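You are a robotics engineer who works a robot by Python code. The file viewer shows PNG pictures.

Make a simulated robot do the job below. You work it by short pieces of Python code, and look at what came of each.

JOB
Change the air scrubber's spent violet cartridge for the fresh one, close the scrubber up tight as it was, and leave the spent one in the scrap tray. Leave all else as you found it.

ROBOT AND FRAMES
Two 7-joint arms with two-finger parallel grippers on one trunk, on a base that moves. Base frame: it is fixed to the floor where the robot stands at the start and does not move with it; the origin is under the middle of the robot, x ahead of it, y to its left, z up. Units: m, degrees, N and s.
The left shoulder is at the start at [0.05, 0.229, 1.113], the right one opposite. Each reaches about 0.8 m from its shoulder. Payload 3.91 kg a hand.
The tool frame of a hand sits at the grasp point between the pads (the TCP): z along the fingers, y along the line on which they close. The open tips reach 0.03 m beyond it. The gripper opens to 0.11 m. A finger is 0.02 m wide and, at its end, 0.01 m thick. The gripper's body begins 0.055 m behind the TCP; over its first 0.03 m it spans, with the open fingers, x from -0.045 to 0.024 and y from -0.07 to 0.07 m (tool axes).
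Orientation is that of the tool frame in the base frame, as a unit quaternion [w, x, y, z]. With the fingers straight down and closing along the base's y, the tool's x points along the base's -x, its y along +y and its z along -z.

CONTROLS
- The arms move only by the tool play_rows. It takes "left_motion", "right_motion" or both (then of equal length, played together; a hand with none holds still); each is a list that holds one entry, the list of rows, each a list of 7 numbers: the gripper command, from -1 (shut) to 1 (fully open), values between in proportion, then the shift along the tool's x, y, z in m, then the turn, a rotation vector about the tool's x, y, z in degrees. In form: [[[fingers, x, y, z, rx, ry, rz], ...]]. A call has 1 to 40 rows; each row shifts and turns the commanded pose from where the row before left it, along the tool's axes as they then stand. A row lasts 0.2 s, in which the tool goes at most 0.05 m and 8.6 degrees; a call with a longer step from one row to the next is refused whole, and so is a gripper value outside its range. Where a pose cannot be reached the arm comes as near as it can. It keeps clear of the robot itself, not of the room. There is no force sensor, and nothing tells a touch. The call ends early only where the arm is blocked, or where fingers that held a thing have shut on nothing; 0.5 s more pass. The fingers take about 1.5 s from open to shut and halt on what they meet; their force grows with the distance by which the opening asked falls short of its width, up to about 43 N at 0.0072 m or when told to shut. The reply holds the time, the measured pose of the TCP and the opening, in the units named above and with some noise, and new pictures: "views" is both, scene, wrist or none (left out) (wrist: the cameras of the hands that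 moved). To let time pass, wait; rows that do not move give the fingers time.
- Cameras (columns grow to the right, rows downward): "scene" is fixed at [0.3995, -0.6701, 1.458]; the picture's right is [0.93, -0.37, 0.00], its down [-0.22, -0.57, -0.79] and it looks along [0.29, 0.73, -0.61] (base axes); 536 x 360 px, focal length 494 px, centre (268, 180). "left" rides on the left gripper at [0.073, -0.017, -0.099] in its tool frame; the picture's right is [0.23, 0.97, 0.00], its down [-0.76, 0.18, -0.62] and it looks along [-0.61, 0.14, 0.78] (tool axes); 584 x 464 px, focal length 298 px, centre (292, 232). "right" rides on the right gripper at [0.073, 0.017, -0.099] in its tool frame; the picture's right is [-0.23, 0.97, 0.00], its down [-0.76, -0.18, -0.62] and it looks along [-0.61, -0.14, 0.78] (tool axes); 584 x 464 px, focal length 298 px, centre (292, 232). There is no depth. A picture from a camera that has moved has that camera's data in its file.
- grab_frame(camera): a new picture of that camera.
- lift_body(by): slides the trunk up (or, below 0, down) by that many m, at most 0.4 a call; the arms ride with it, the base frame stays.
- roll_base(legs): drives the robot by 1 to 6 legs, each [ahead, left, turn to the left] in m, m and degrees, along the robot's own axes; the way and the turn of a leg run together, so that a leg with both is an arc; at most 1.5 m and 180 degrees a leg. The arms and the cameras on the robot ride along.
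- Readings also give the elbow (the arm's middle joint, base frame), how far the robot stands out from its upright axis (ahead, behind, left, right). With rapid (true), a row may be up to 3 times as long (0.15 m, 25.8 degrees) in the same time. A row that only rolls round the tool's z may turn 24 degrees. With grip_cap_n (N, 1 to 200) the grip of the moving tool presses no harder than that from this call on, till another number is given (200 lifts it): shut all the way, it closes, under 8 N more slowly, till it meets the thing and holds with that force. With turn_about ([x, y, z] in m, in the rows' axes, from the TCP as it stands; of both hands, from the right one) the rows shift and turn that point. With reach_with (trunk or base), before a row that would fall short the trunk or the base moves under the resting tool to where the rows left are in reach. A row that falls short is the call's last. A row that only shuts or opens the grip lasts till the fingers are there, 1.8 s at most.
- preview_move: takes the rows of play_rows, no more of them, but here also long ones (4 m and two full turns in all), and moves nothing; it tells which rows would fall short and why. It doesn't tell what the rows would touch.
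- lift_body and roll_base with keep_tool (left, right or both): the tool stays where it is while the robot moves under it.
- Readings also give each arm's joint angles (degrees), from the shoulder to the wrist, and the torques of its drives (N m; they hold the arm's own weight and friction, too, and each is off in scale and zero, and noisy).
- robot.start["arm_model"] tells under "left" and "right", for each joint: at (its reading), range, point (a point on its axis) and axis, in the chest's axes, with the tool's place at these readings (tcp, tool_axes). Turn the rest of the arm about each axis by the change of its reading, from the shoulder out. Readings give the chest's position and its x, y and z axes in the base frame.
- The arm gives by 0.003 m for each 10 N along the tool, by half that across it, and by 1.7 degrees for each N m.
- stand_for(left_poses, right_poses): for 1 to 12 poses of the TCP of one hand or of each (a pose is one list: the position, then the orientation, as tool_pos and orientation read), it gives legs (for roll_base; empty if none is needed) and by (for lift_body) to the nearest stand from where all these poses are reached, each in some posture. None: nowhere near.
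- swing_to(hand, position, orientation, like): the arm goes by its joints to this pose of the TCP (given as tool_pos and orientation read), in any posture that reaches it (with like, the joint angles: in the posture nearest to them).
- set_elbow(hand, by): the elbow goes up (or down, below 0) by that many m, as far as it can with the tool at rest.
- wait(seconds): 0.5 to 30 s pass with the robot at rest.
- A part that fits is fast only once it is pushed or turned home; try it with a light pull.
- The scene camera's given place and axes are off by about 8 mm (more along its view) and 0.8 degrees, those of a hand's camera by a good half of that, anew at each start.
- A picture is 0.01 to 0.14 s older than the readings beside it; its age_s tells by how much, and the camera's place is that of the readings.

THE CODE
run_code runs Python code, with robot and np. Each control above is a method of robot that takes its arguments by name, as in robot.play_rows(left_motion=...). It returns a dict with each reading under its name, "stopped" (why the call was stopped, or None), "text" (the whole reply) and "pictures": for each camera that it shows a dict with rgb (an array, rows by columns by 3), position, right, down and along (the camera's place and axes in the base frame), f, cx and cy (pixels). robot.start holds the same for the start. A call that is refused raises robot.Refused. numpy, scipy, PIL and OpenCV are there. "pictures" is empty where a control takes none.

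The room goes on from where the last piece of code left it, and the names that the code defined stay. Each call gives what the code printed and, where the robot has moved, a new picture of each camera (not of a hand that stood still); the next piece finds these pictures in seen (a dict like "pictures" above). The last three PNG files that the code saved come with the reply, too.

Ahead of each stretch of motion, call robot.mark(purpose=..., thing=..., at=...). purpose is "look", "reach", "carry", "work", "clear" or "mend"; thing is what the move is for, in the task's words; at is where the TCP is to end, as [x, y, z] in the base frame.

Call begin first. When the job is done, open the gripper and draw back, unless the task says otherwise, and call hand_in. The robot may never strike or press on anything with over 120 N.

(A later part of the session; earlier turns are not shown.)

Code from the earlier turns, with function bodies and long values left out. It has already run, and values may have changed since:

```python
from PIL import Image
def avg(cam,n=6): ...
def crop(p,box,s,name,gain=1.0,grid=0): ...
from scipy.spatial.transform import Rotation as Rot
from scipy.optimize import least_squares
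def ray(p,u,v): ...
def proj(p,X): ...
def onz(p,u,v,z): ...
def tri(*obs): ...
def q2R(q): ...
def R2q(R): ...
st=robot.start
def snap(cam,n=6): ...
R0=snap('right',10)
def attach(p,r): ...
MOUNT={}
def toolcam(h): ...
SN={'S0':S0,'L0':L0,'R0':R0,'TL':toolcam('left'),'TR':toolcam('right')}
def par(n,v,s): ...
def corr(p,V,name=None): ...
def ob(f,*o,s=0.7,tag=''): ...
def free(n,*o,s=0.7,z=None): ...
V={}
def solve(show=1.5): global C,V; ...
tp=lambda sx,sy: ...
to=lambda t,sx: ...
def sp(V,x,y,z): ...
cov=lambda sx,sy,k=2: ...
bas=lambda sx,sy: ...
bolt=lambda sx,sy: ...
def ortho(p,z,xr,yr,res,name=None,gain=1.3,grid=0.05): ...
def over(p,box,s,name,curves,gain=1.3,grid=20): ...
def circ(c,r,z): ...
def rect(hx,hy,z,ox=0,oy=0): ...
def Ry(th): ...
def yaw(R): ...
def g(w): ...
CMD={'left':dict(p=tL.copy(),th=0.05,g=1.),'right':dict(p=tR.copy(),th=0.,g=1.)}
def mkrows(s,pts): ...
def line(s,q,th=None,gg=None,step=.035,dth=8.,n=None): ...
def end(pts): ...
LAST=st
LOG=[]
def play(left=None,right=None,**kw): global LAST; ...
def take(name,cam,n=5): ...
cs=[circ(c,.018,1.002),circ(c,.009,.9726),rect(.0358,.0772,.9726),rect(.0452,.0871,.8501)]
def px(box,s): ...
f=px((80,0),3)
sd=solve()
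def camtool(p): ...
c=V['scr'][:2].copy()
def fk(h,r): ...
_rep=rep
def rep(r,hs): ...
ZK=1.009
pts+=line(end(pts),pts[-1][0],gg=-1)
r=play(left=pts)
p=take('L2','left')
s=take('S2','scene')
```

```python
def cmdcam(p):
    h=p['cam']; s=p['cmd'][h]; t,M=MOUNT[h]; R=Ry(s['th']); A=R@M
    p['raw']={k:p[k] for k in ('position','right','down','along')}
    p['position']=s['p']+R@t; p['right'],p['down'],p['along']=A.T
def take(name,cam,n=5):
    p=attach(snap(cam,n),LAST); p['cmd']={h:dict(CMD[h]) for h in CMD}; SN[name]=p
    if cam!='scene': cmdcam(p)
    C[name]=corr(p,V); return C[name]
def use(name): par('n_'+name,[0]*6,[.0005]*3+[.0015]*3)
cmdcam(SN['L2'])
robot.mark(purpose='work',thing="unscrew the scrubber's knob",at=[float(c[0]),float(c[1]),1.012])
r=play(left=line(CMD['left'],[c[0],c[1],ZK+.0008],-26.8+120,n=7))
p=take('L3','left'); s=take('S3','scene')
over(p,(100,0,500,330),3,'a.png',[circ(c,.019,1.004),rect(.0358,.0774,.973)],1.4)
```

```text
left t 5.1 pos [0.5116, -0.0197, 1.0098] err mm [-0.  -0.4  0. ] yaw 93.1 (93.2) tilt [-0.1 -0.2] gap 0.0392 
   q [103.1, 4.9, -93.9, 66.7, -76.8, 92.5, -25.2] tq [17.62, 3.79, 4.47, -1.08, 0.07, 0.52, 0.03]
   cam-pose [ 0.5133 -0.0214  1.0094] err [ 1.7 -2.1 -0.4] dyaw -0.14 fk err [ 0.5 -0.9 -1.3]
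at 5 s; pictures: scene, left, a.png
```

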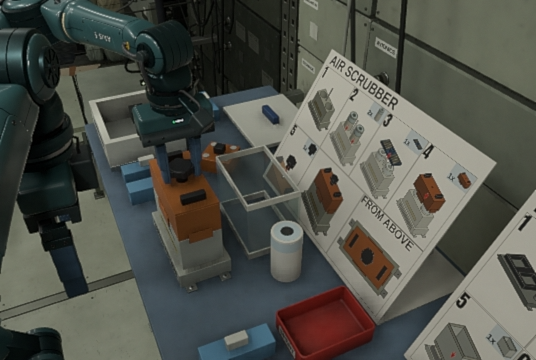

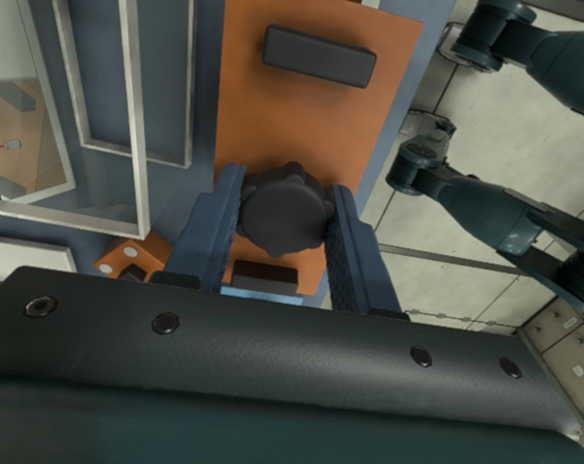

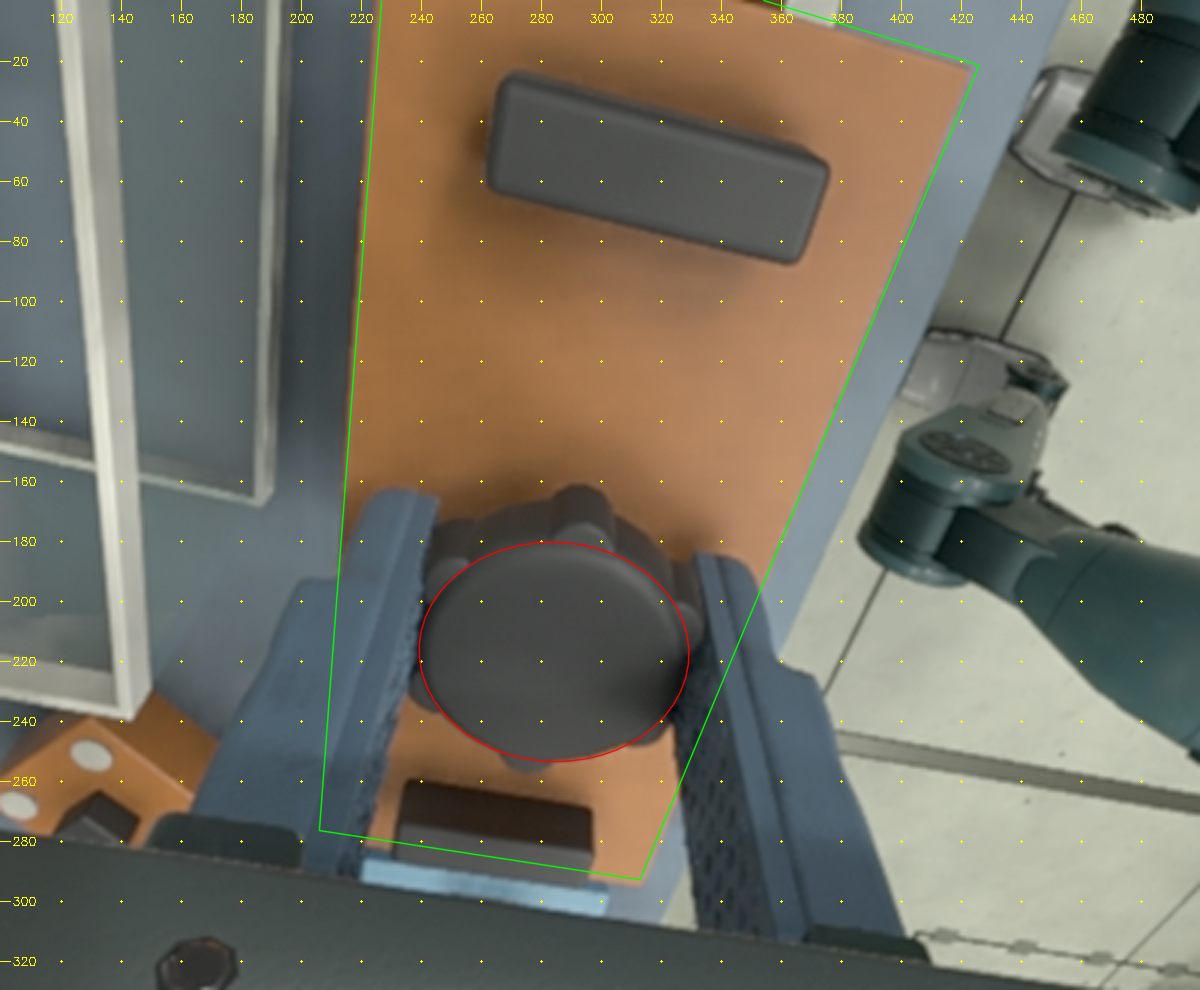

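```python
r=play(left=line(CMD['left'],[c[0],c[1],ZK+.0025],-26.8+300,n=9))
p=take('L4','left'); s=take('S4','scene')
over(p,(100,0,500,330),3,'a.png',[circ(c,.019,1.0055),rect(.0358,.0774,.973)],1.4)
crop(SN['S3'],(140,120,230,220),7,'b.png',1.8,10);crop(s,(140,120,230,220),7,'c.png',1.8,10)
Image.fromarray(np.hstack([np.array(Image.open(n)) for n in ('b.png','c.png')])).save('b.png')
import os; os.remove('c.png')
```

```text
left t 7.2 pos [0.5121, -0.0197, 1.0101] err mm [ 0.5 -0.4 -1.4] yaw -86.7 (273.2) tilt [-0.   0.2] gap 0.0392 
   q [111.5, 3.3, -107.8, 66.7, -63.8, 84.5, 152.0] tq [19.49, 2.7, 5.74, -3.42, -0.02, -0.03, -0.07]
   cam-pose [ 0.5123 -0.0195  1.0089] err [ 0.7 -0.2 -2.6] dyaw -0.00 fk err [ 0.5  0.7 -2.3]
at 7 s; pictures: scene, left, a.png, b.png
```

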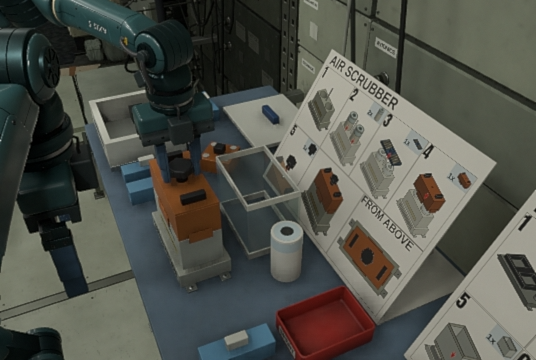

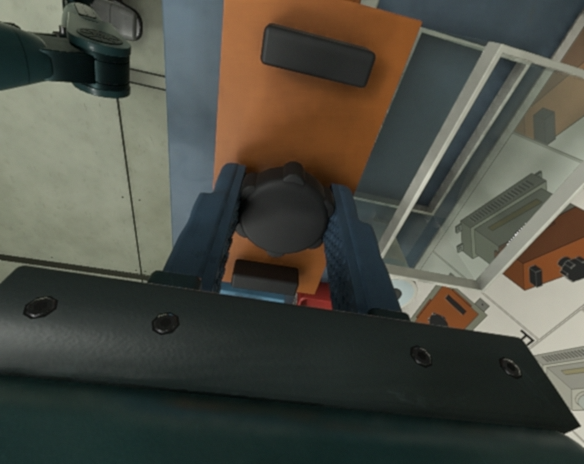

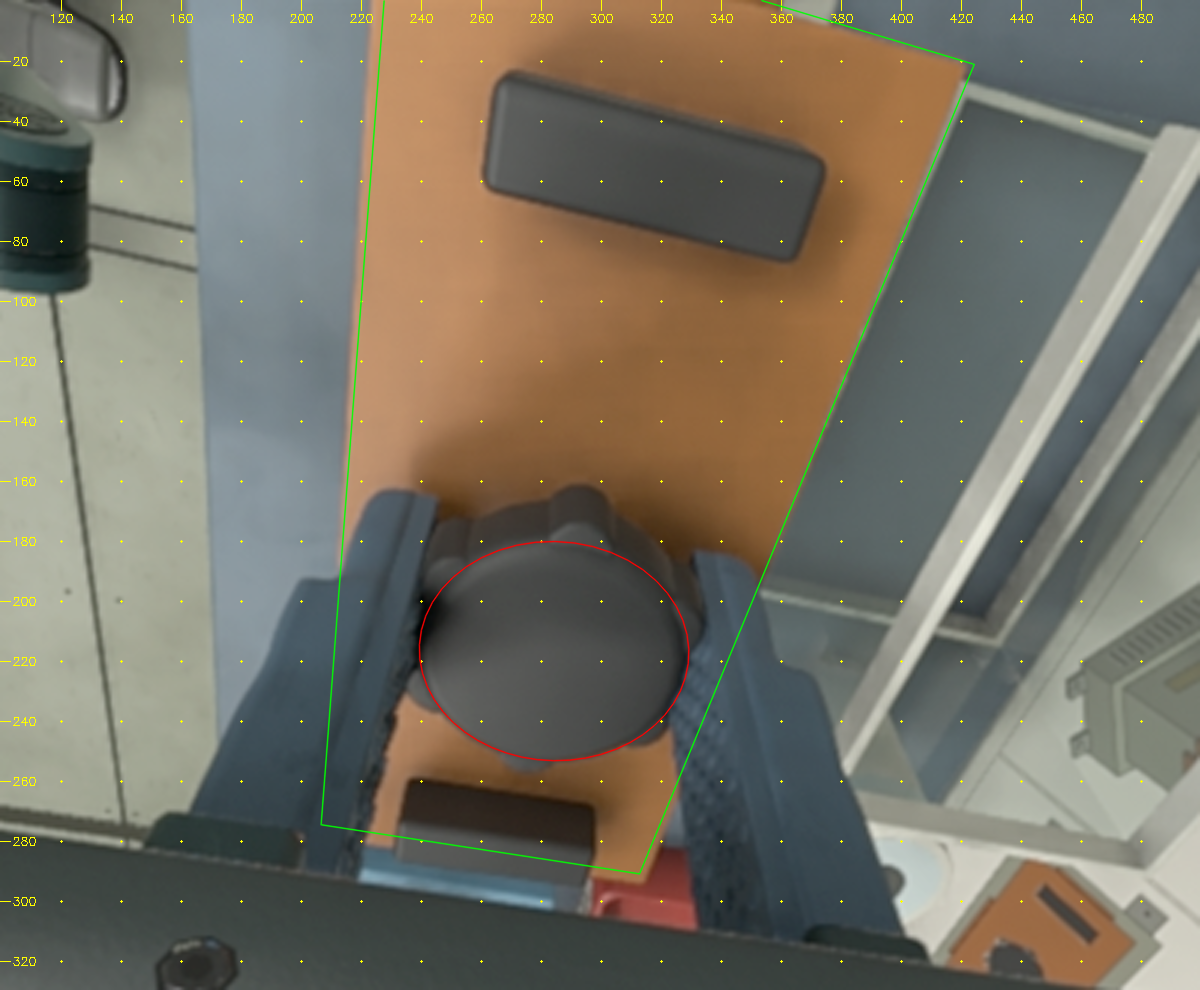

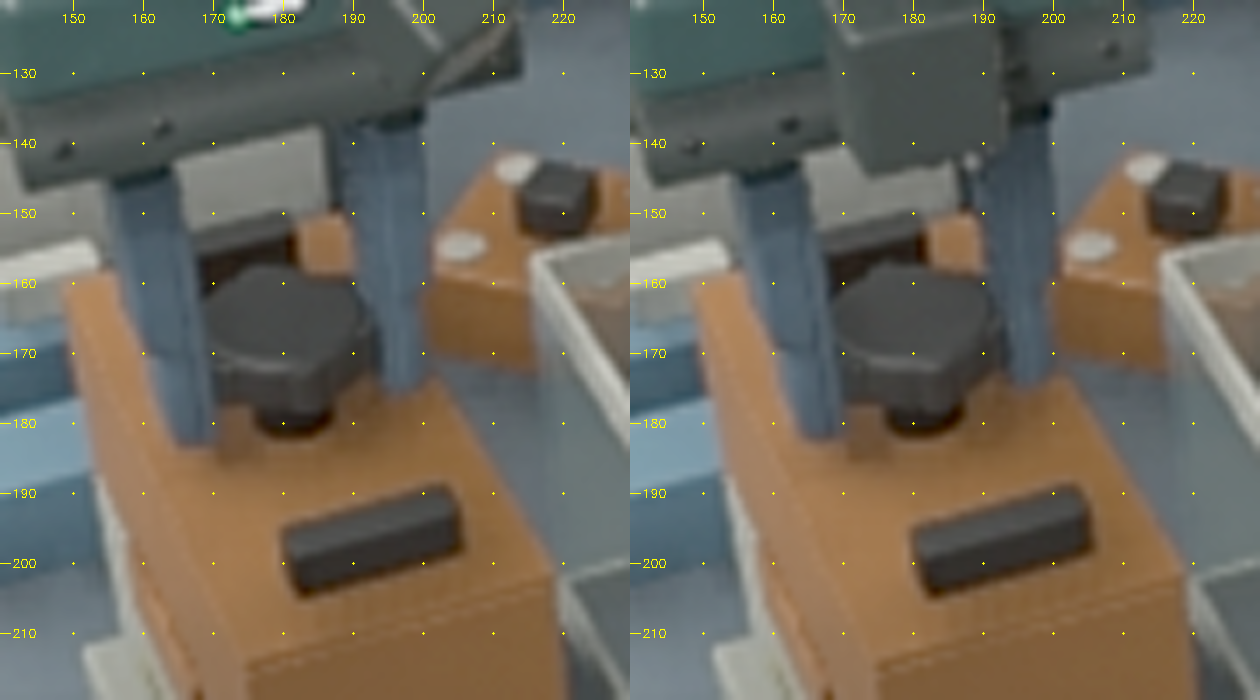

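```python
TH0=-26.8; TH1=273.2
def hold(s,gg): return [(s['p'].copy(),s['th'],gg)]
def unscrew(z0,z1):
    pts=hold(CMD['left'],g(.058))
    pts+=line(end(pts),[c[0],c[1],z0],TH0,n=13)
    pts+=hold(end(pts),-1)
    pts+=line(end(pts),[c[0],c[1],z1],TH1,n=14)
    return play(left=pts)
r=unscrew(ZK+.0008,ZK+.0045)
p=take('L5','left'); s=take('S5','scene')
def side(names,box,sc,out,gain=1.8):
    ims=[]
    for n in names:
        crop(SN[n],box,sc,'/tmp/t.bmp',gain,10); ims.append(np.array(Image.open('/tmp/t.bmp')))
    Image.fromarray(np.hstack(ims)).save(out)
side(['S4','S5'],(140,120,230,220),7,'b.png')
```

```text
left t 14.7 pos [0.5124, -0.0185, 1.0122] err mm [ 0.8  0.8 -1.3] yaw -86.8 (273.2) tilt [-0.3 -0. ] gap 0.0392 
   q [111.7, 3.3, -107.7, 66.5, -63.4, 84.7, 151.8] tq [20.55, 4.52, 4.65, -3.67, -0.29, 0.2, 0.06]
   cam-pose [ 0.5117 -0.0191  1.0121] err [ 0.1  0.2 -1.4] dyaw -0.00 fk err [ 0.5  0.3 -1.5]
at 15 s; pictures: scene, b.png
```

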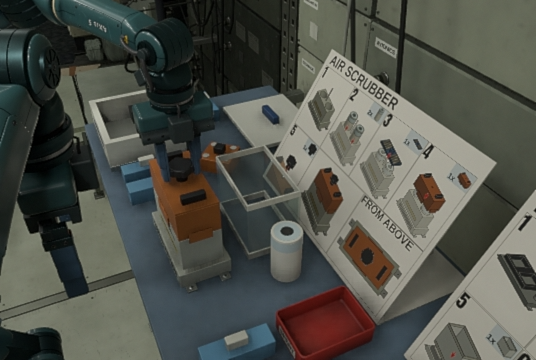

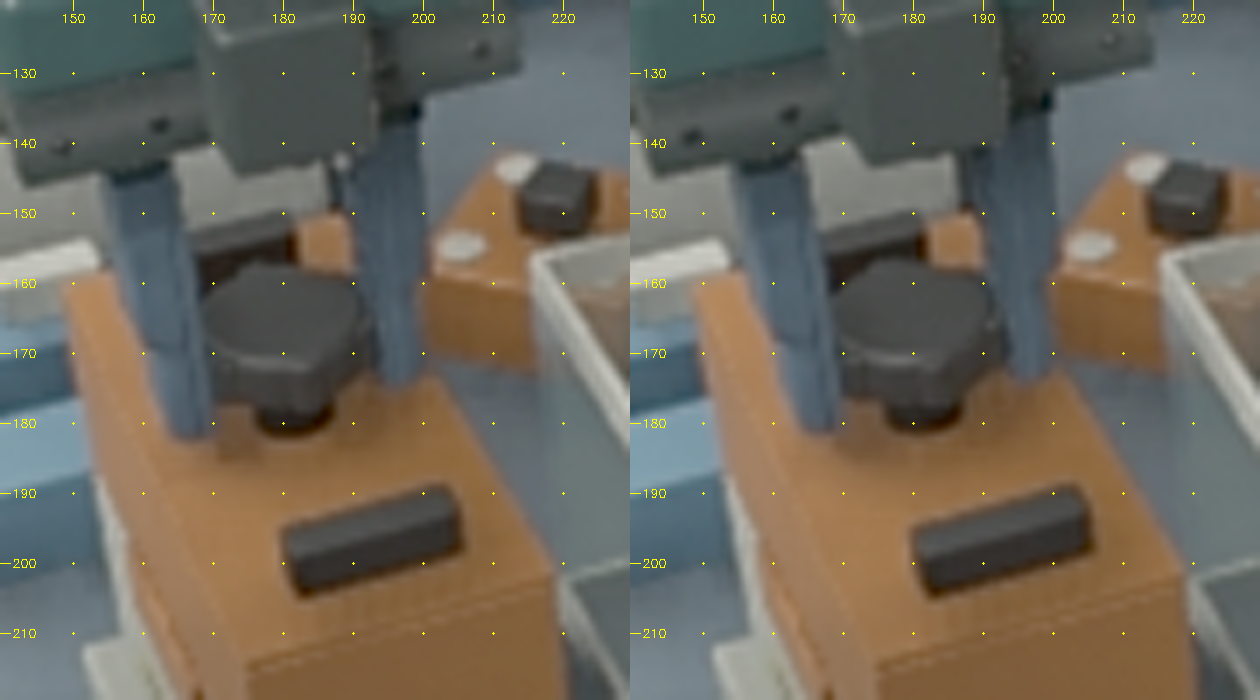

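```python
from scipy.ndimage import map_coordinates
def shift(a,b,box,init=(0,0)):
    A=SN[a]['rgb'].astype(float);B=SN[b]['rgb'].astype(float);x0,y0,x1,y1=box
    Y,X=np.mgrid[y0:y1,x0:x1]
    def res(d): return np.concatenate([(map_coordinates(B[...,k],[Y+d[1],X+d[0]],order=3)*d[2]-A[y0:y1,x0:x1,k]).ravel() for k in (0,2)])
    return least_squares(res,[init[0]+.01,init[1]+.01,1],loss='soft_l1',f_scale=5).x
print('px per mm',proj(C['S0'],[c[0],c[1],1.001])-proj(C['S0'],[c[0],c[1],1.0]))
for a,b in (('S3','S4'),('S4','S5')):
    print(a,b,'knob',shift(a,b,(171,164,190,175)),'stem',shift(a,b,(174,178,190,186)),'hand',shift(a,b,(142,130,168,150)),'cover',shift(a,b,(176,186,210,210)))
print('stem0',shift('S0','S5',(174,178,190,186)),shift('S0','S5',(171,164,190,175)))
print('in hand',shift('L4','L5',(260,155,320,190)), 'rib',shift('L4','L5',(235,250,300,290)))
print('px per mm',proj(C['L4'],[c[0],c[1]+.02,1.001])-proj(C['L4'],[c[0],c[1]+.02,1.0]),proj(C['L4'],[c[0],c[1]-.055,.981])-proj(C['L4'],[c[0],c[1]-.055,.98]))
side(['L4','L5'],(210,140,360,300),4,'a.png')
```

```text
px per mm [-0.0666 -0.506 ]
S3 S4 knob [ 0.205  -0.3674  0.9586] stem [-0.1451 -0.1934  0.9695] hand [-0.2735 -0.7112  1.0121] cover [ 0.014  -0.0041  0.9895]
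S4 S5 knob [-0.0508 -0.4611  0.983 ] stem [ 0.0218 -0.5291  1.0029] hand [-0.0612 -1.3866  0.9953] cover [0.0033 0.0058 0.9958]
stem0 [-0.3639 -0.8546  1.2121] [ 0.3398 -0.7984  1.2874]
in hand [ 0.2121 -2.572   0.9566] rib [-0.2231 -3.6582  0.9663]
px per mm [0.04  1.169] [-0.1352  1.1846]
at 15 s; pictures: a.png
```

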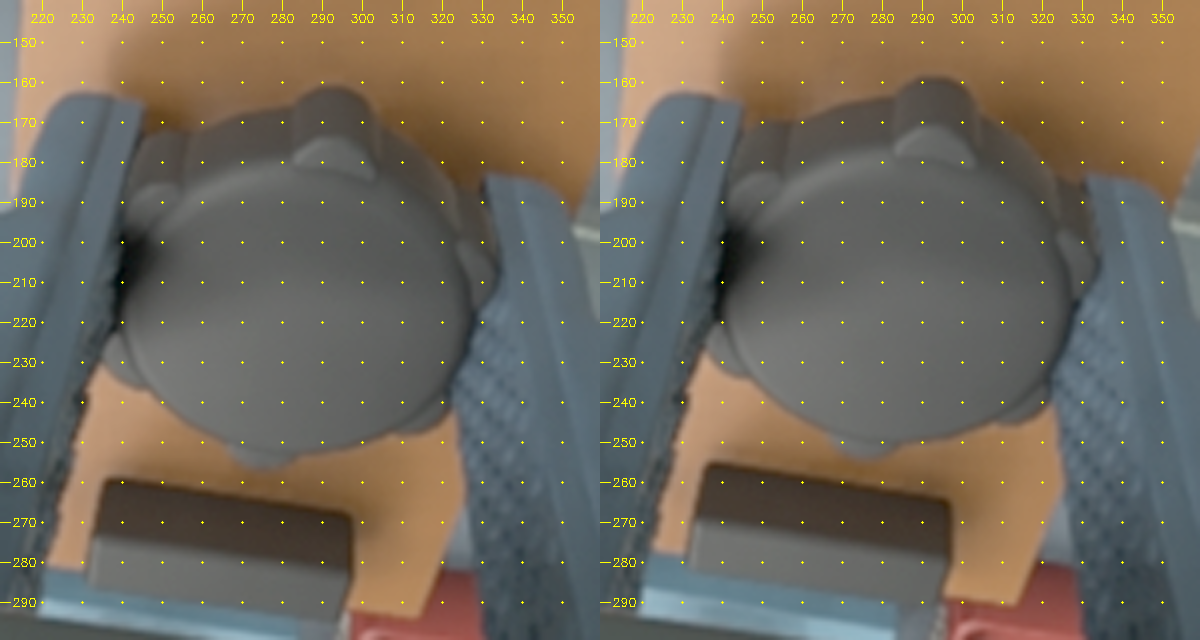

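```python
r=unscrew(ZK+.0015,ZK+.0055)
p=take('L6','left'); s=take('S6','scene')
def rise(a,b): print(a,b,'mm: knob %.2f stem %.2f hand %.2f'%tuple(-shift(a,b,bx)[1]/k for bx,k in (((171,164,190,175),.506),((174,177,190,186),.5),((142,130,168,150),.55))))
rise('S5','S6'); print('in hand',shift('L4','L6',(260,155,320,190)))
side(['S5','S6'],(140,120,230,220),7,'b.png')
```

```text
left t 22.2 pos [0.5125, -0.02, 1.014] err mm [ 0.9 -0.7 -0.5] yaw -86.7 (273.2) tilt [ 0.  -0.2] gap 0.0392 
   q [111.1, 3.5, -106.6, 66.6, -64.4, 85.2, 152.1] tq [20.5, 4.08, 5.37, -4.09, 0.0, 0.09, 0.06]
   cam-pose [ 0.5109 -0.0189  1.0135] err [-0.7  0.4 -1. ] dyaw 0.06 fk err [-0.1  0.4 -1. ]
S5 S6 mm: knob 1.30 stem 0.87 hand 1.36
in hand [-0.0375 -2.4387  1.003 ]
at 22 s; pictures: scene, b.png
```

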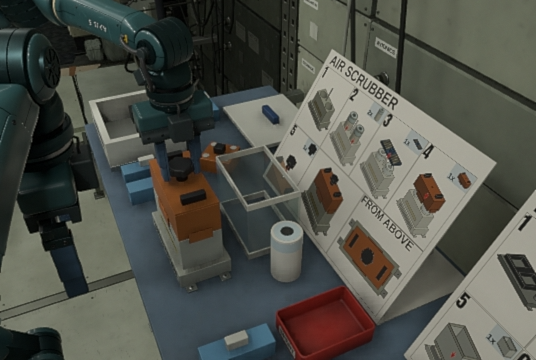

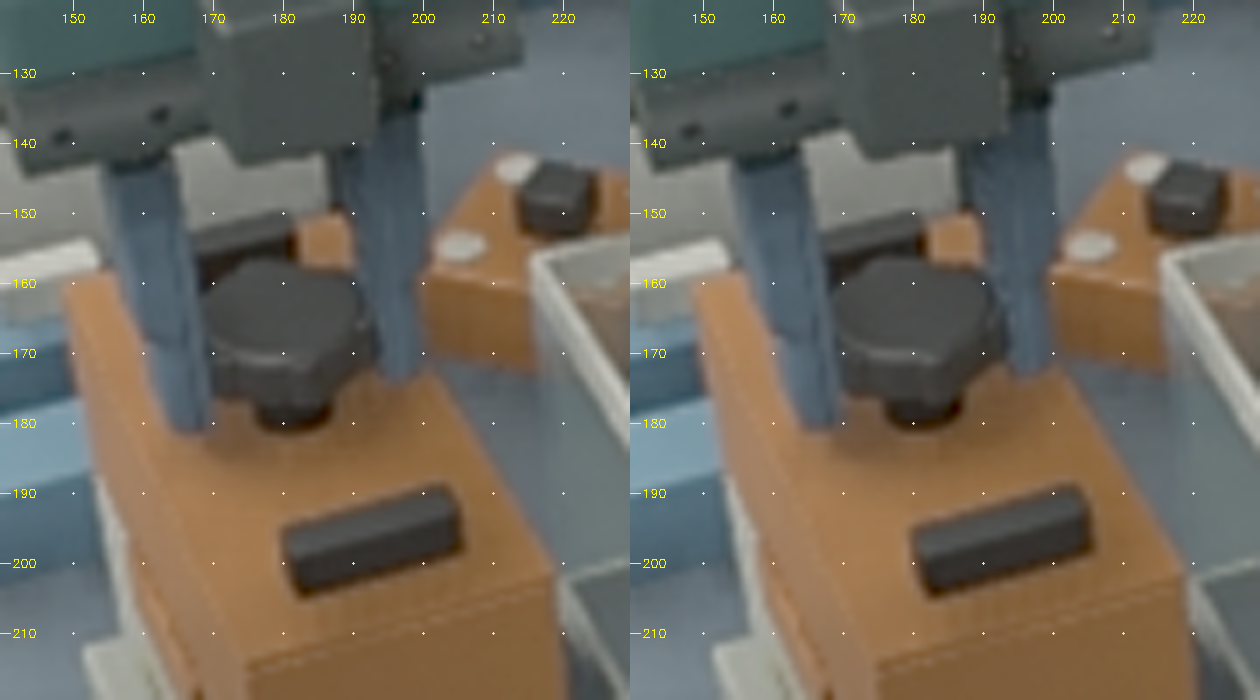

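```python
r=unscrew(ZK+.0025,ZK+.0065)
p=take('L7','left'); s=take('S7','scene')
rise('S6','S7'); print('in hand',shift('L4','L7',(260,155,320,190)))
side(['S6','S7'],(140,120,230,220),7,'b.png')
```

```text
left t 29.7 pos [0.5133, -0.0194, 1.0143] err mm [ 1.7 -0.1 -1.2] yaw -86.7 (273.2) tilt [0. 0.] gap 0.0392 
   q [111.7, 3.4, -107.3, 66.4, -63.7, 85.0, 151.8] tq [20.76, 4.18, 5.52, -3.08, -0.06, -0.06, 0.0]
   cam-pose [ 0.5108 -0.019   1.0151] err [-0.8  0.3 -0.4] dyaw 0.02 fk err [0.9 1.4 0.1]
S6 S7 mm: knob 0.83 stem 0.87 hand 1.61
in hand [-0.1668 -2.4654  0.9757]
at 30 s; pictures: scene, b.png
```

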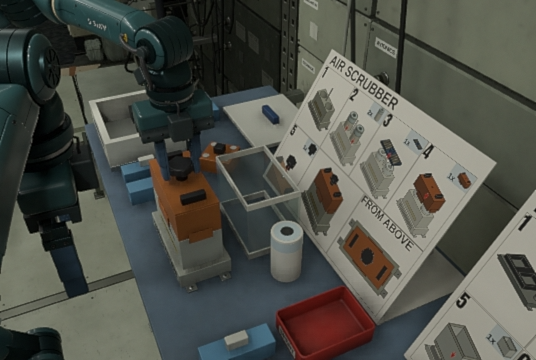

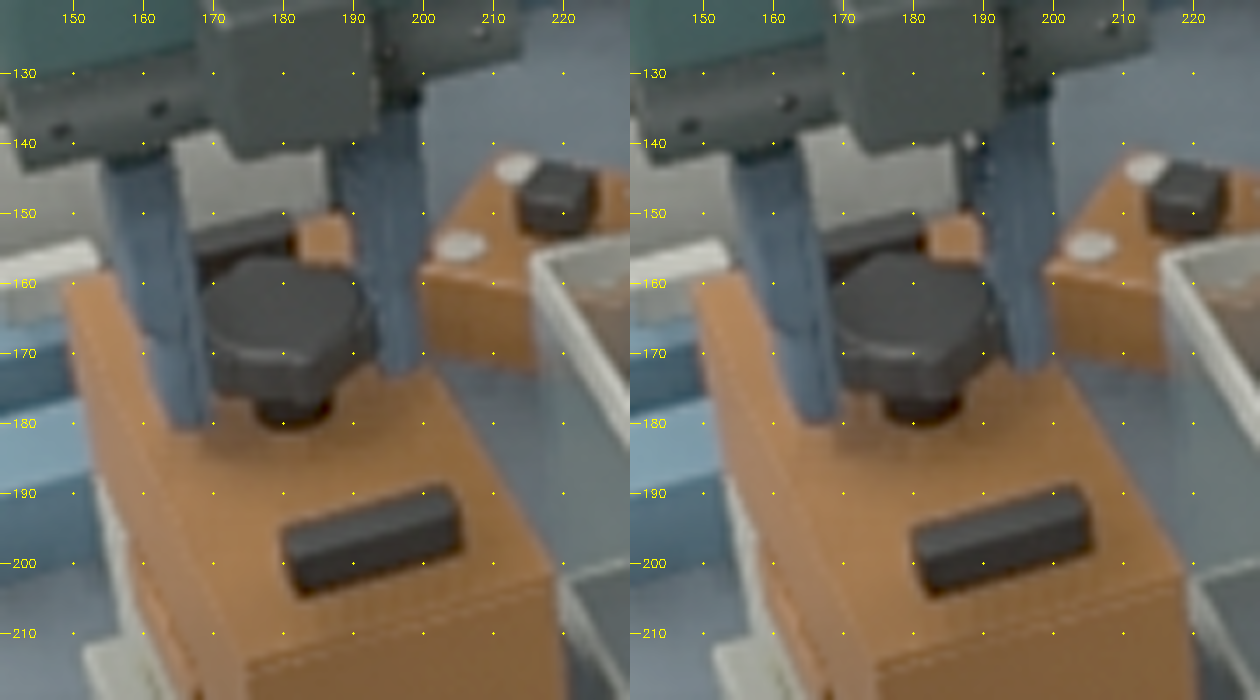

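```python
r=play(left=line(CMD['left'],[c[0],c[1],ZK+.0105],n=2))
p=take('L8','left'); s=take('S8','scene')
rise('S7','S8'); print('in hand',shift('L7','L8',(260,155,320,190)))
side(['S7','S8'],(140,120,230,220),7,'b.png')
```

```text
left t 30.3 pos [0.5133, -0.0194, 1.0143] err mm [ 1.7 -0.1 -5.2] yaw -86.9 (273.2) tilt [-0.2 -0. ] gap 0.0392 
   q [111.7, 3.4, -107.2, 66.5, -63.6, 85.0, 151.8] tq [24.94, 5.16, 8.07, -6.12, -0.17, 0.15, -0.17]
   cam-pose [ 0.5126 -0.0182  1.0144] err [ 1.   1.1 -5.1] dyaw -0.19 fk err [ 0.4  0.6 -4.1]
S7 S8 mm: knob 0.03 stem 0.00 hand -0.07
in hand [-0.0266  0.0083  1.0026]
at 30 s; pictures: scene, b.png
```

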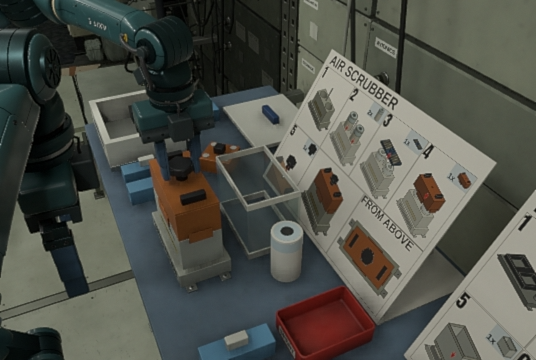

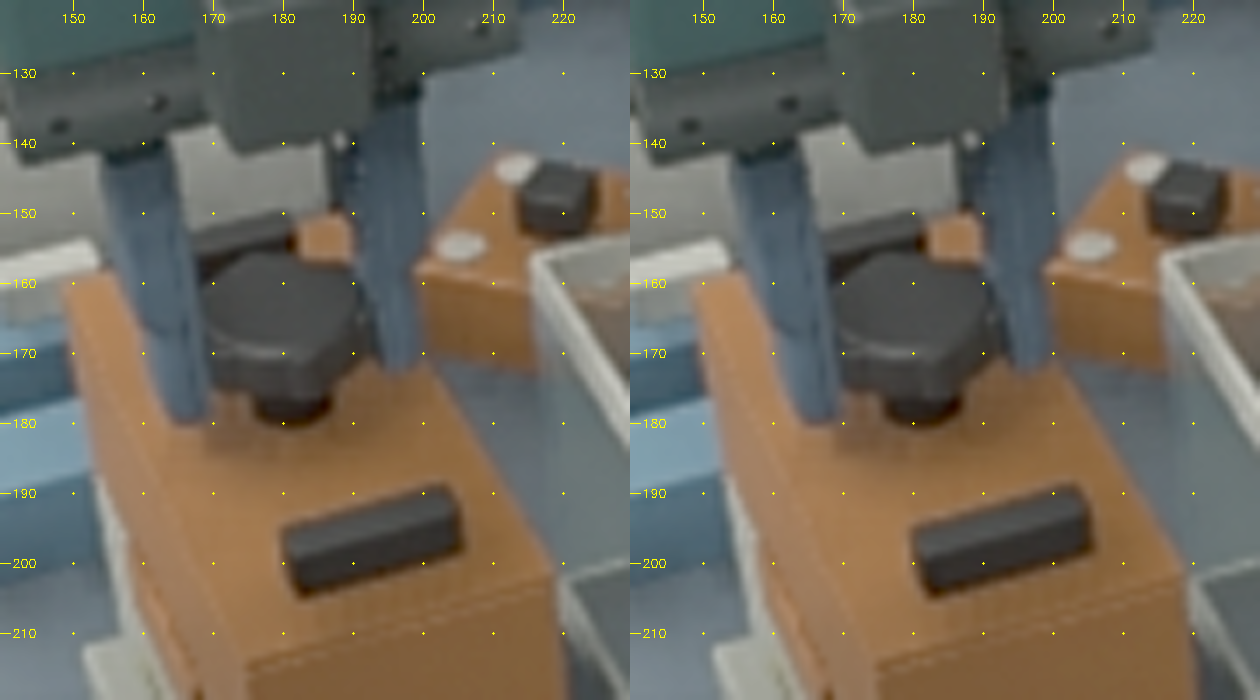

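```python
def unscrew(z0,z1):
    pts=[(np.array([c[0],c[1],z0+.001]),CMD['left']['th'],-1)]
    pts+=hold(end(pts),g(.058))
    pts+=line(end(pts),[c[0],c[1],z0],TH0,n=13)
    pts+=hold(end(pts),g(.058))+hold(end(pts),-1)
    pts+=line(end(pts),[c[0],c[1],z1],TH1,n=14)
    return play(left=pts)
r=unscrew(ZK+.004,ZK+.008)
p=take('L9','left'); s=take('S9','scene')
rise('S8','S9'); print('in hand',shift('L4','L9',(260,155,320,190)))
side(['S8','S9'],(140,120,230,220),7,'b.png')
```

```text
left t 37.9 pos [0.5116, -0.0187, 1.0189] err mm [-0.   0.6  1.9] yaw -86.9 (273.2) tilt [-0.1  0.1] gap 0.0392 
   q [111.9, 3.3, -106.9, 65.9, -63.6, 85.7, 151.5] tq [16.63, 3.19, 4.6, -2.56, -0.1, 0.05, 0.02]
   cam-pose [ 0.5129 -0.0192  1.0197] err [1.3 0.1 2.7] dyaw -0.07 fk err [1.3 0.4 2.6]
S8 S9 mm: knob 4.13 stem 3.78 hand 4.99
in hand [-0.1297 -3.9199  0.9148]
at 38 s; pictures: scene, left, b.png
```

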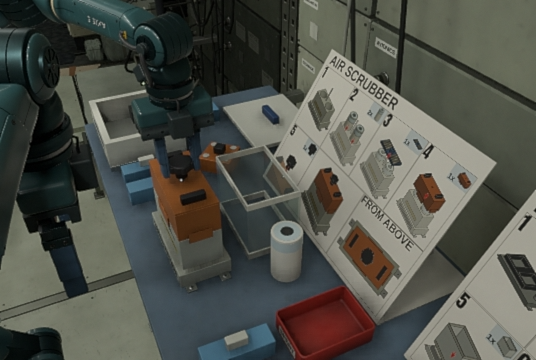

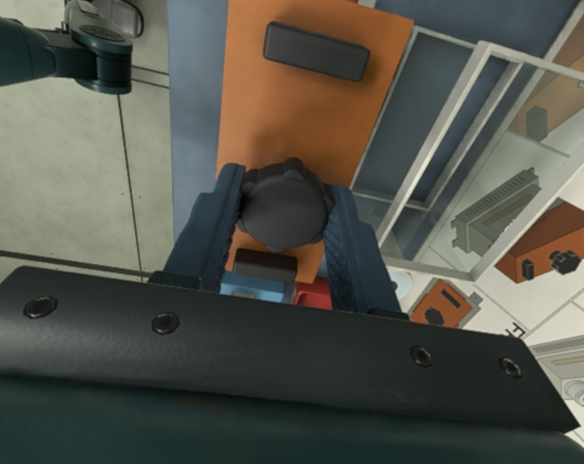

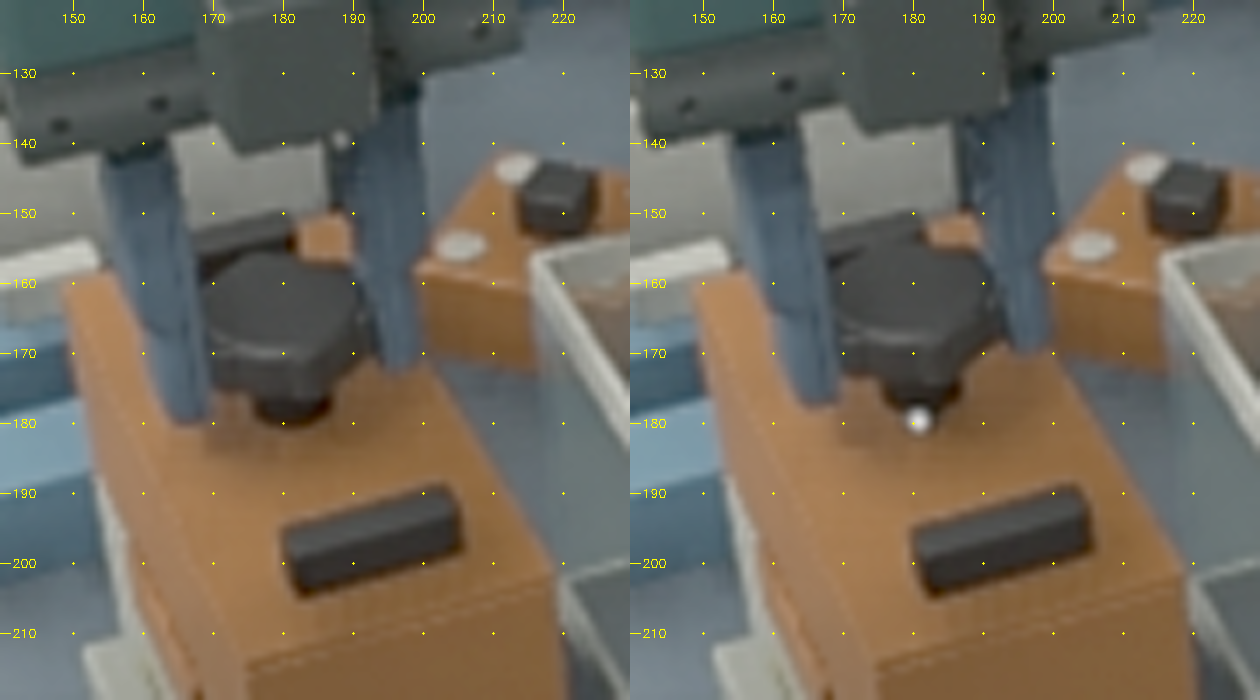

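```python
CMD['left']['p']=CMD['left']['p']+[0,0,.002]
KFREE=dict(CMD['left'])
TS=-86.8
robot.mark(purpose='carry',thing="the knob, held aside",at=[.50,.22,1.08])
pl=line(CMD['left'],[c[0],c[1],1.055],n=3); pl+=line(end(pl),[.50,.22,1.08],step=.04)
print(robot.preview_move(left_motion=[mkrows(CMD['left'],pl)])['text'])
r=play(left=pl)
if not r['stopped'] and r['left_finger_gap']>.03:
    take('S10','scene'); take('L10','left')
    robot.mark(purpose='reach',thing="the scrubber's cover",at=[float(c[0]),float(c[1]),.97])
    pr=line(CMD['right'],[c[0],c[1],1.05],TS,g(.10),dth=8.3)
    print(robot.preview_move(right_motion=[mkrows(CMD['right'],pr)])['text'])
    r=play(right=pr)
    p=take('R11','right'); take('S11','scene')
    over(p,(100,0,500,330),3,'a.png',[circ(c,.003,.985),rect(.0358,.0774,.973)],1.2)
    side(['S10','S11'],(140,120,230,220),7,'b.png')
```

```text
every row is in reach
left t 40.4 pos [0.5002, 0.2199, 1.0798] err mm [ 0.2 -0.1 -0.2] yaw -86.9 (273.2) tilt [-0.1 -0.1] gap 0.0392 
   q [120.9, 39.4, -107.5, 85.0, -66.8, 95.0, 136.1] tq [15.77, -3.03, 4.54, -1.86, 0.01, 0.17, -0.04]
   cam-pose [0.4989 0.2209 1.0803] err [-1.1  0.9  0.3] dyaw -0.20 fk err [-0.1  0.2  0.9]
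every row is in reach
right t 43.1 pos [0.5118, -0.0188, 1.0494] err mm [ 0.2  0.5 -0.6] yaw -86.9 (-86.8) tilt [-0.2 -0.1] gap 0.1 
   q [107.2, 10.5, -92.9, 69.8, -74.1, 96.2, -33.4] tq [15.76, 0.23, 6.59, -1.53, -0.01, 0.11, 0.08]
   cam-pose [ 0.5109 -0.019   1.0492] err [-0.7  0.3 -0.8] dyaw -0.01 fk err [-0.3 -0.3  0.3]
at 43 s; pictures: scene, right, left, a.png, b.png
```

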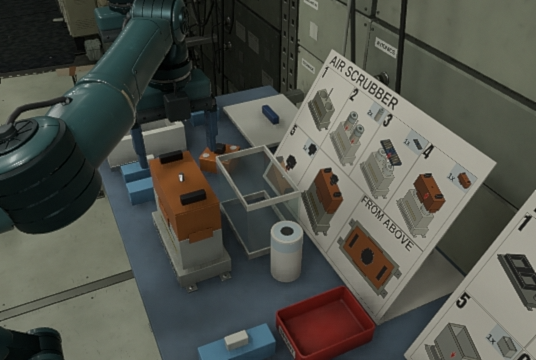

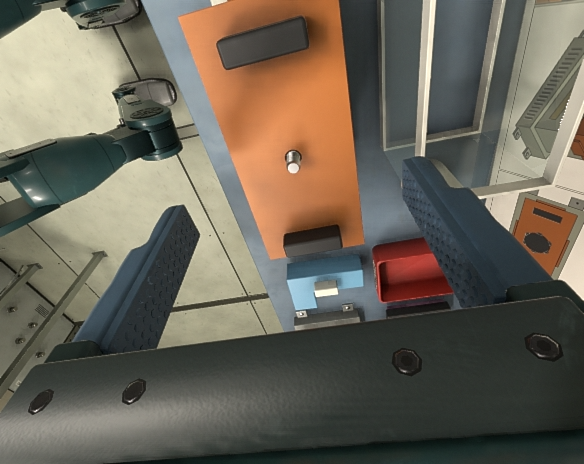

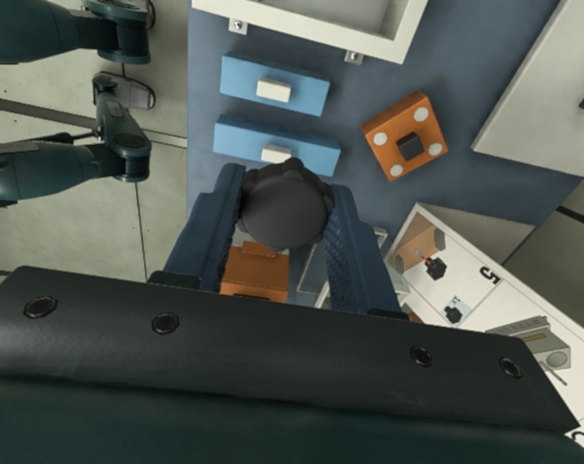

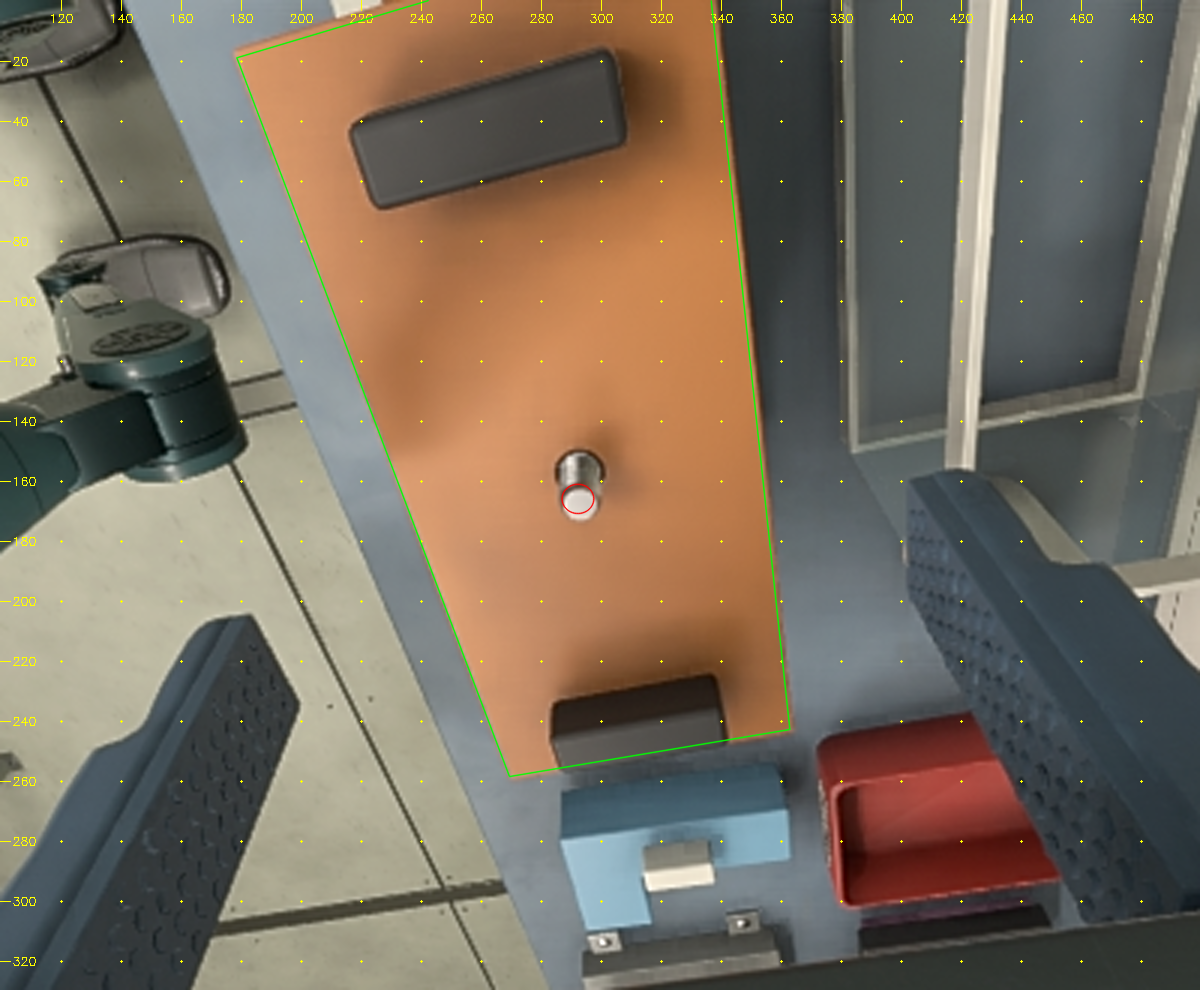

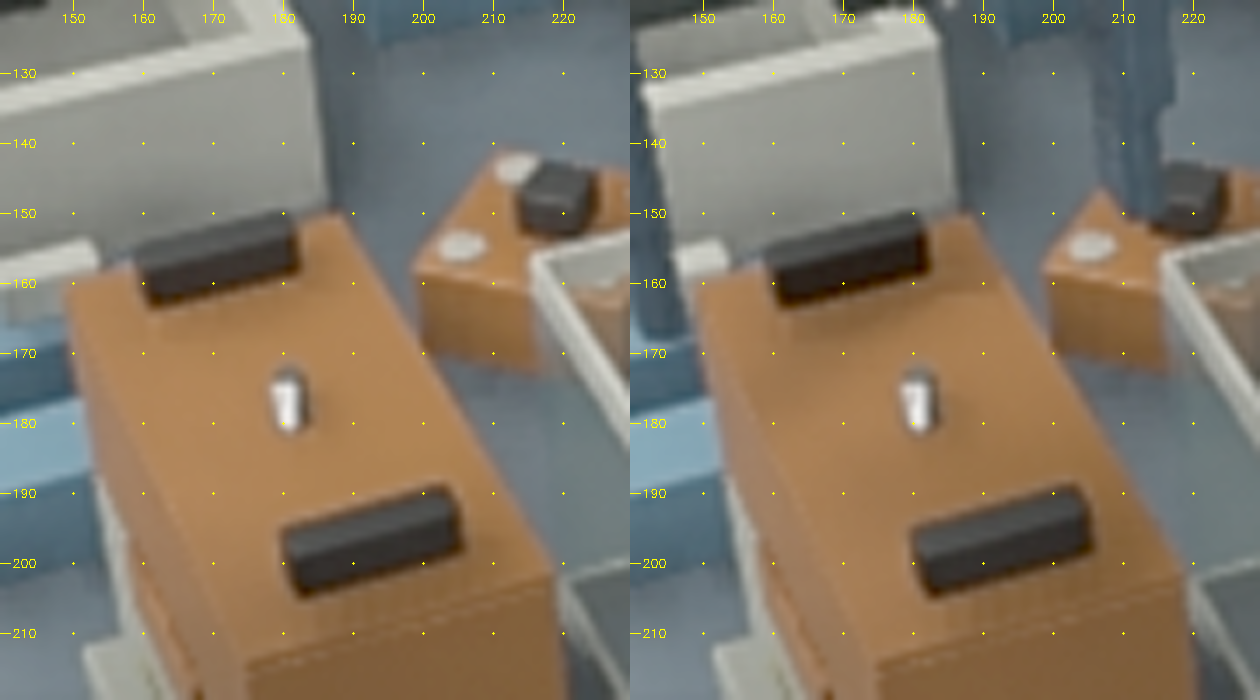

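```python
f=px((100,0),3); use('R11')
ob(cov(-1,1),('R11',*f(234,51)),tag='cov');ob(cov(-1,-1),('R11',*f(511,779)),tag='cov');ob(cov(1,-1),('R11',*f(792,731)),tag='cov')
par('rod',.985,1); rodtop=lambda V:sp(V,0,0,V['rod'][0])
ob(rodtop,('R11',*f(580,503)),('S0',180.6,173.6),tag='rod')
ob(lambda V:np.r_[V['bl4'],V['zt']+V['hb']],('R11',*f(562,838)),tag='bl4');ob(lambda V:np.r_[V['bl5'],V['zt']+V['hb']],('R11',*f(786,808)),tag='bl5');ob(lambda V:np.r_[V['bl6'],V['zt']+V['hb']],('R11',*f(790,858)),tag='bl6')
sd=solve()
for k in ('right','tip','scr','zt','cov','fresh','rod','n_R11'): print(k,V[k],sd[k])
ZC=.972
pts=line(CMD['right'],[c[0],c[1],ZC],TS,g(.092),n=4); pts+=hold(end(pts),g(.092))+hold(end(pts),-1)
r=play(right=pts,grip_cap_n=30)
p=take('R12','right'); take('S12','scene')
over(p,(60,0,520,330),2.5,'a.png',[circ(c,.004,V['rod'][0]),rect(.0358,.0774,.973)],1.2)
```

```text
res tip TL 166.5 189 [ 0.9 -1.7]
 res tipS S0 68 298 [-0.7 -1.6]
cost 22.64234837741801 88
right [-0.0001 -0.0062  0.007   0.0016 -0.0002 -0.0039 -0.0005] [0.0005 0.0012 0.0018 0.0027 0.0026 0.0024 0.0036]
tip [0.0098 0.0283 0.0004] [0.0003 0.0018 0.0004]
scr [ 0.5119 -0.0194  0.0565] [0.0005 0.0004 0.0026]
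zt [0.8197] [0.0031]
cov [0.0358 0.0776 0.9731 0.9175] [0.0002 0.0003 0.002  0.0022]
fresh [ 0.6476 -0.1401  0.917 ] [0.0012 0.0009 0.0024]
rod [0.9866] [0.0021]
n_R11 [-0.0001 -0.     -0.0003 -0.0002  0.0003 -0.0003] [0.0004 0.0004 0.0005 0.0013 0.0014 0.0014]
right t 45.7 pos [0.5126, -0.0205, 0.9715] err mm [ 1.  -1.2 -0.5] yaw -86.9 (-86.8) tilt [-0.1  0.1] gap 0.0719 
   q [101.0, 12.0, -97.9, 74.5, -78.1, 87.7, -31.6] tq [15.51, 0.42, 6.62, -0.79, -0.16, -0.14, 0.15]
   cam-pose [ 0.5131 -0.0199  0.9702] err [ 1.5 -0.6 -1.8] dyaw -0.06 fk err [-0.5  0.6  0.2]
at 46 s; pictures: scene, right, a.png
```

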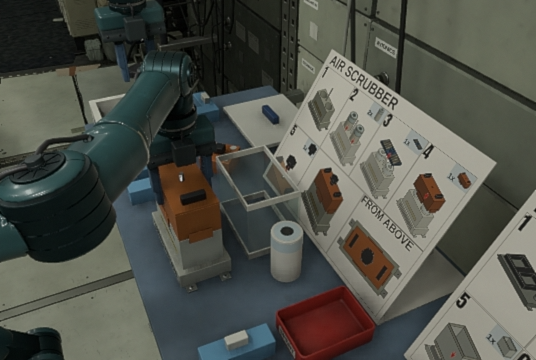

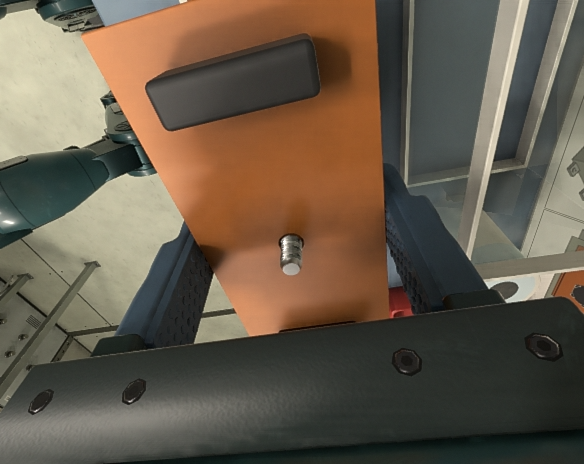

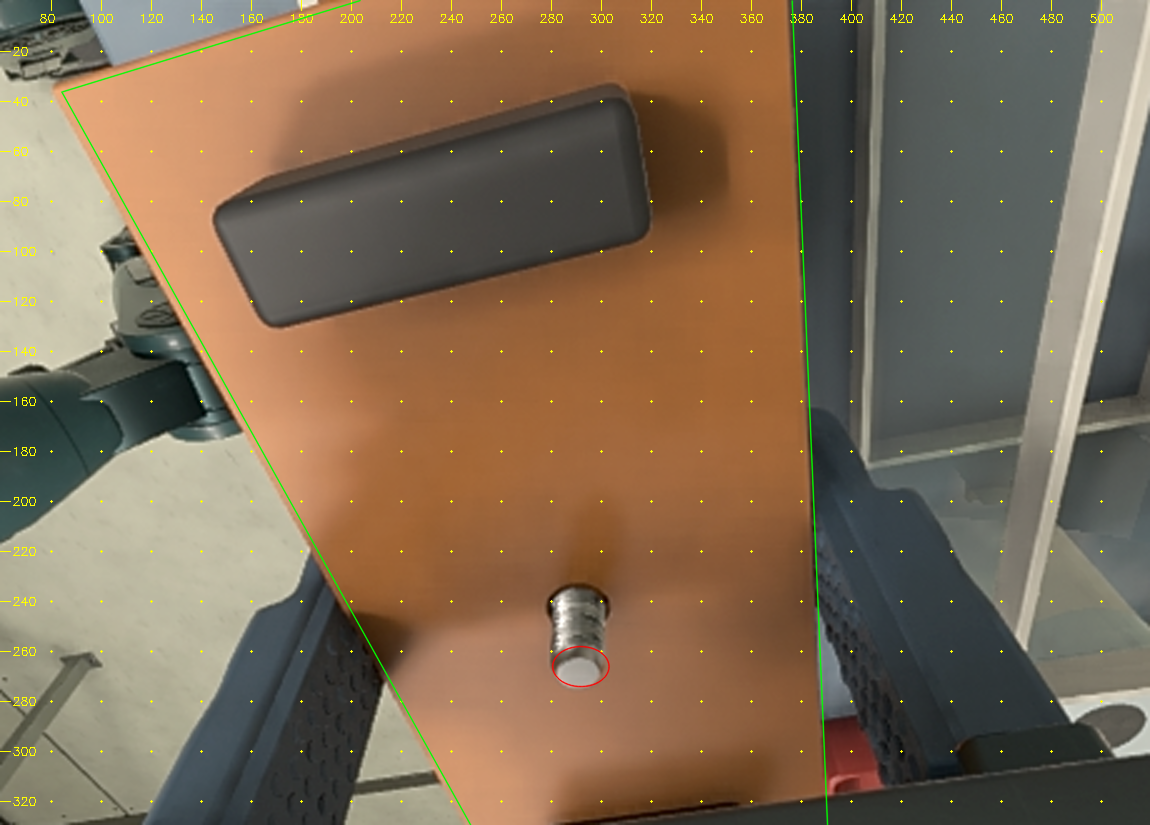

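```python
COVG=dict(CMD['right'])
robot.mark(purpose='carry',thing="the scrubber's cover, to the bench",at=[.505,-.182,.886])
pts=line(CMD['right'],[c[0],c[1],ZC+.02],n=3); pts+=line(end(pts),[c[0],c[1],ZC+.098],n=5)
r=play(right=pts)
p=take('R13','right'); s=take('S13','scene'); l=take('L13','left')
print('in hand',shift('R12','R13',(140,25,330,140)))
crop(s,(130,90,250,290),6,'a.png',1.6,10); crop(l,(190,200,350,320),6,'b.png',1.3,10)
```

```text
right t 47.7 pos [0.5116, -0.0184, 1.0694] err mm [-0.   0.9 -0.6] yaw -86.8 (-86.8) tilt [-0.2 -0. ] gap 0.0719 
   q [109.1, 10.1, -92.6, 68.4, -72.7, 97.8, -34.2] tq [16.09, 0.35, 6.63, -1.66, -0.12, 0.03, 0.11]
   cam-pose [ 0.5109 -0.0197  1.0682] err [-0.7 -0.4 -1.8] dyaw -0.05 fk err [-2.1  1.   0.4]
in hand [ 0.0181 -0.0265  1.0003]
at 48 s; pictures: scene, right, a.png, b.png
```

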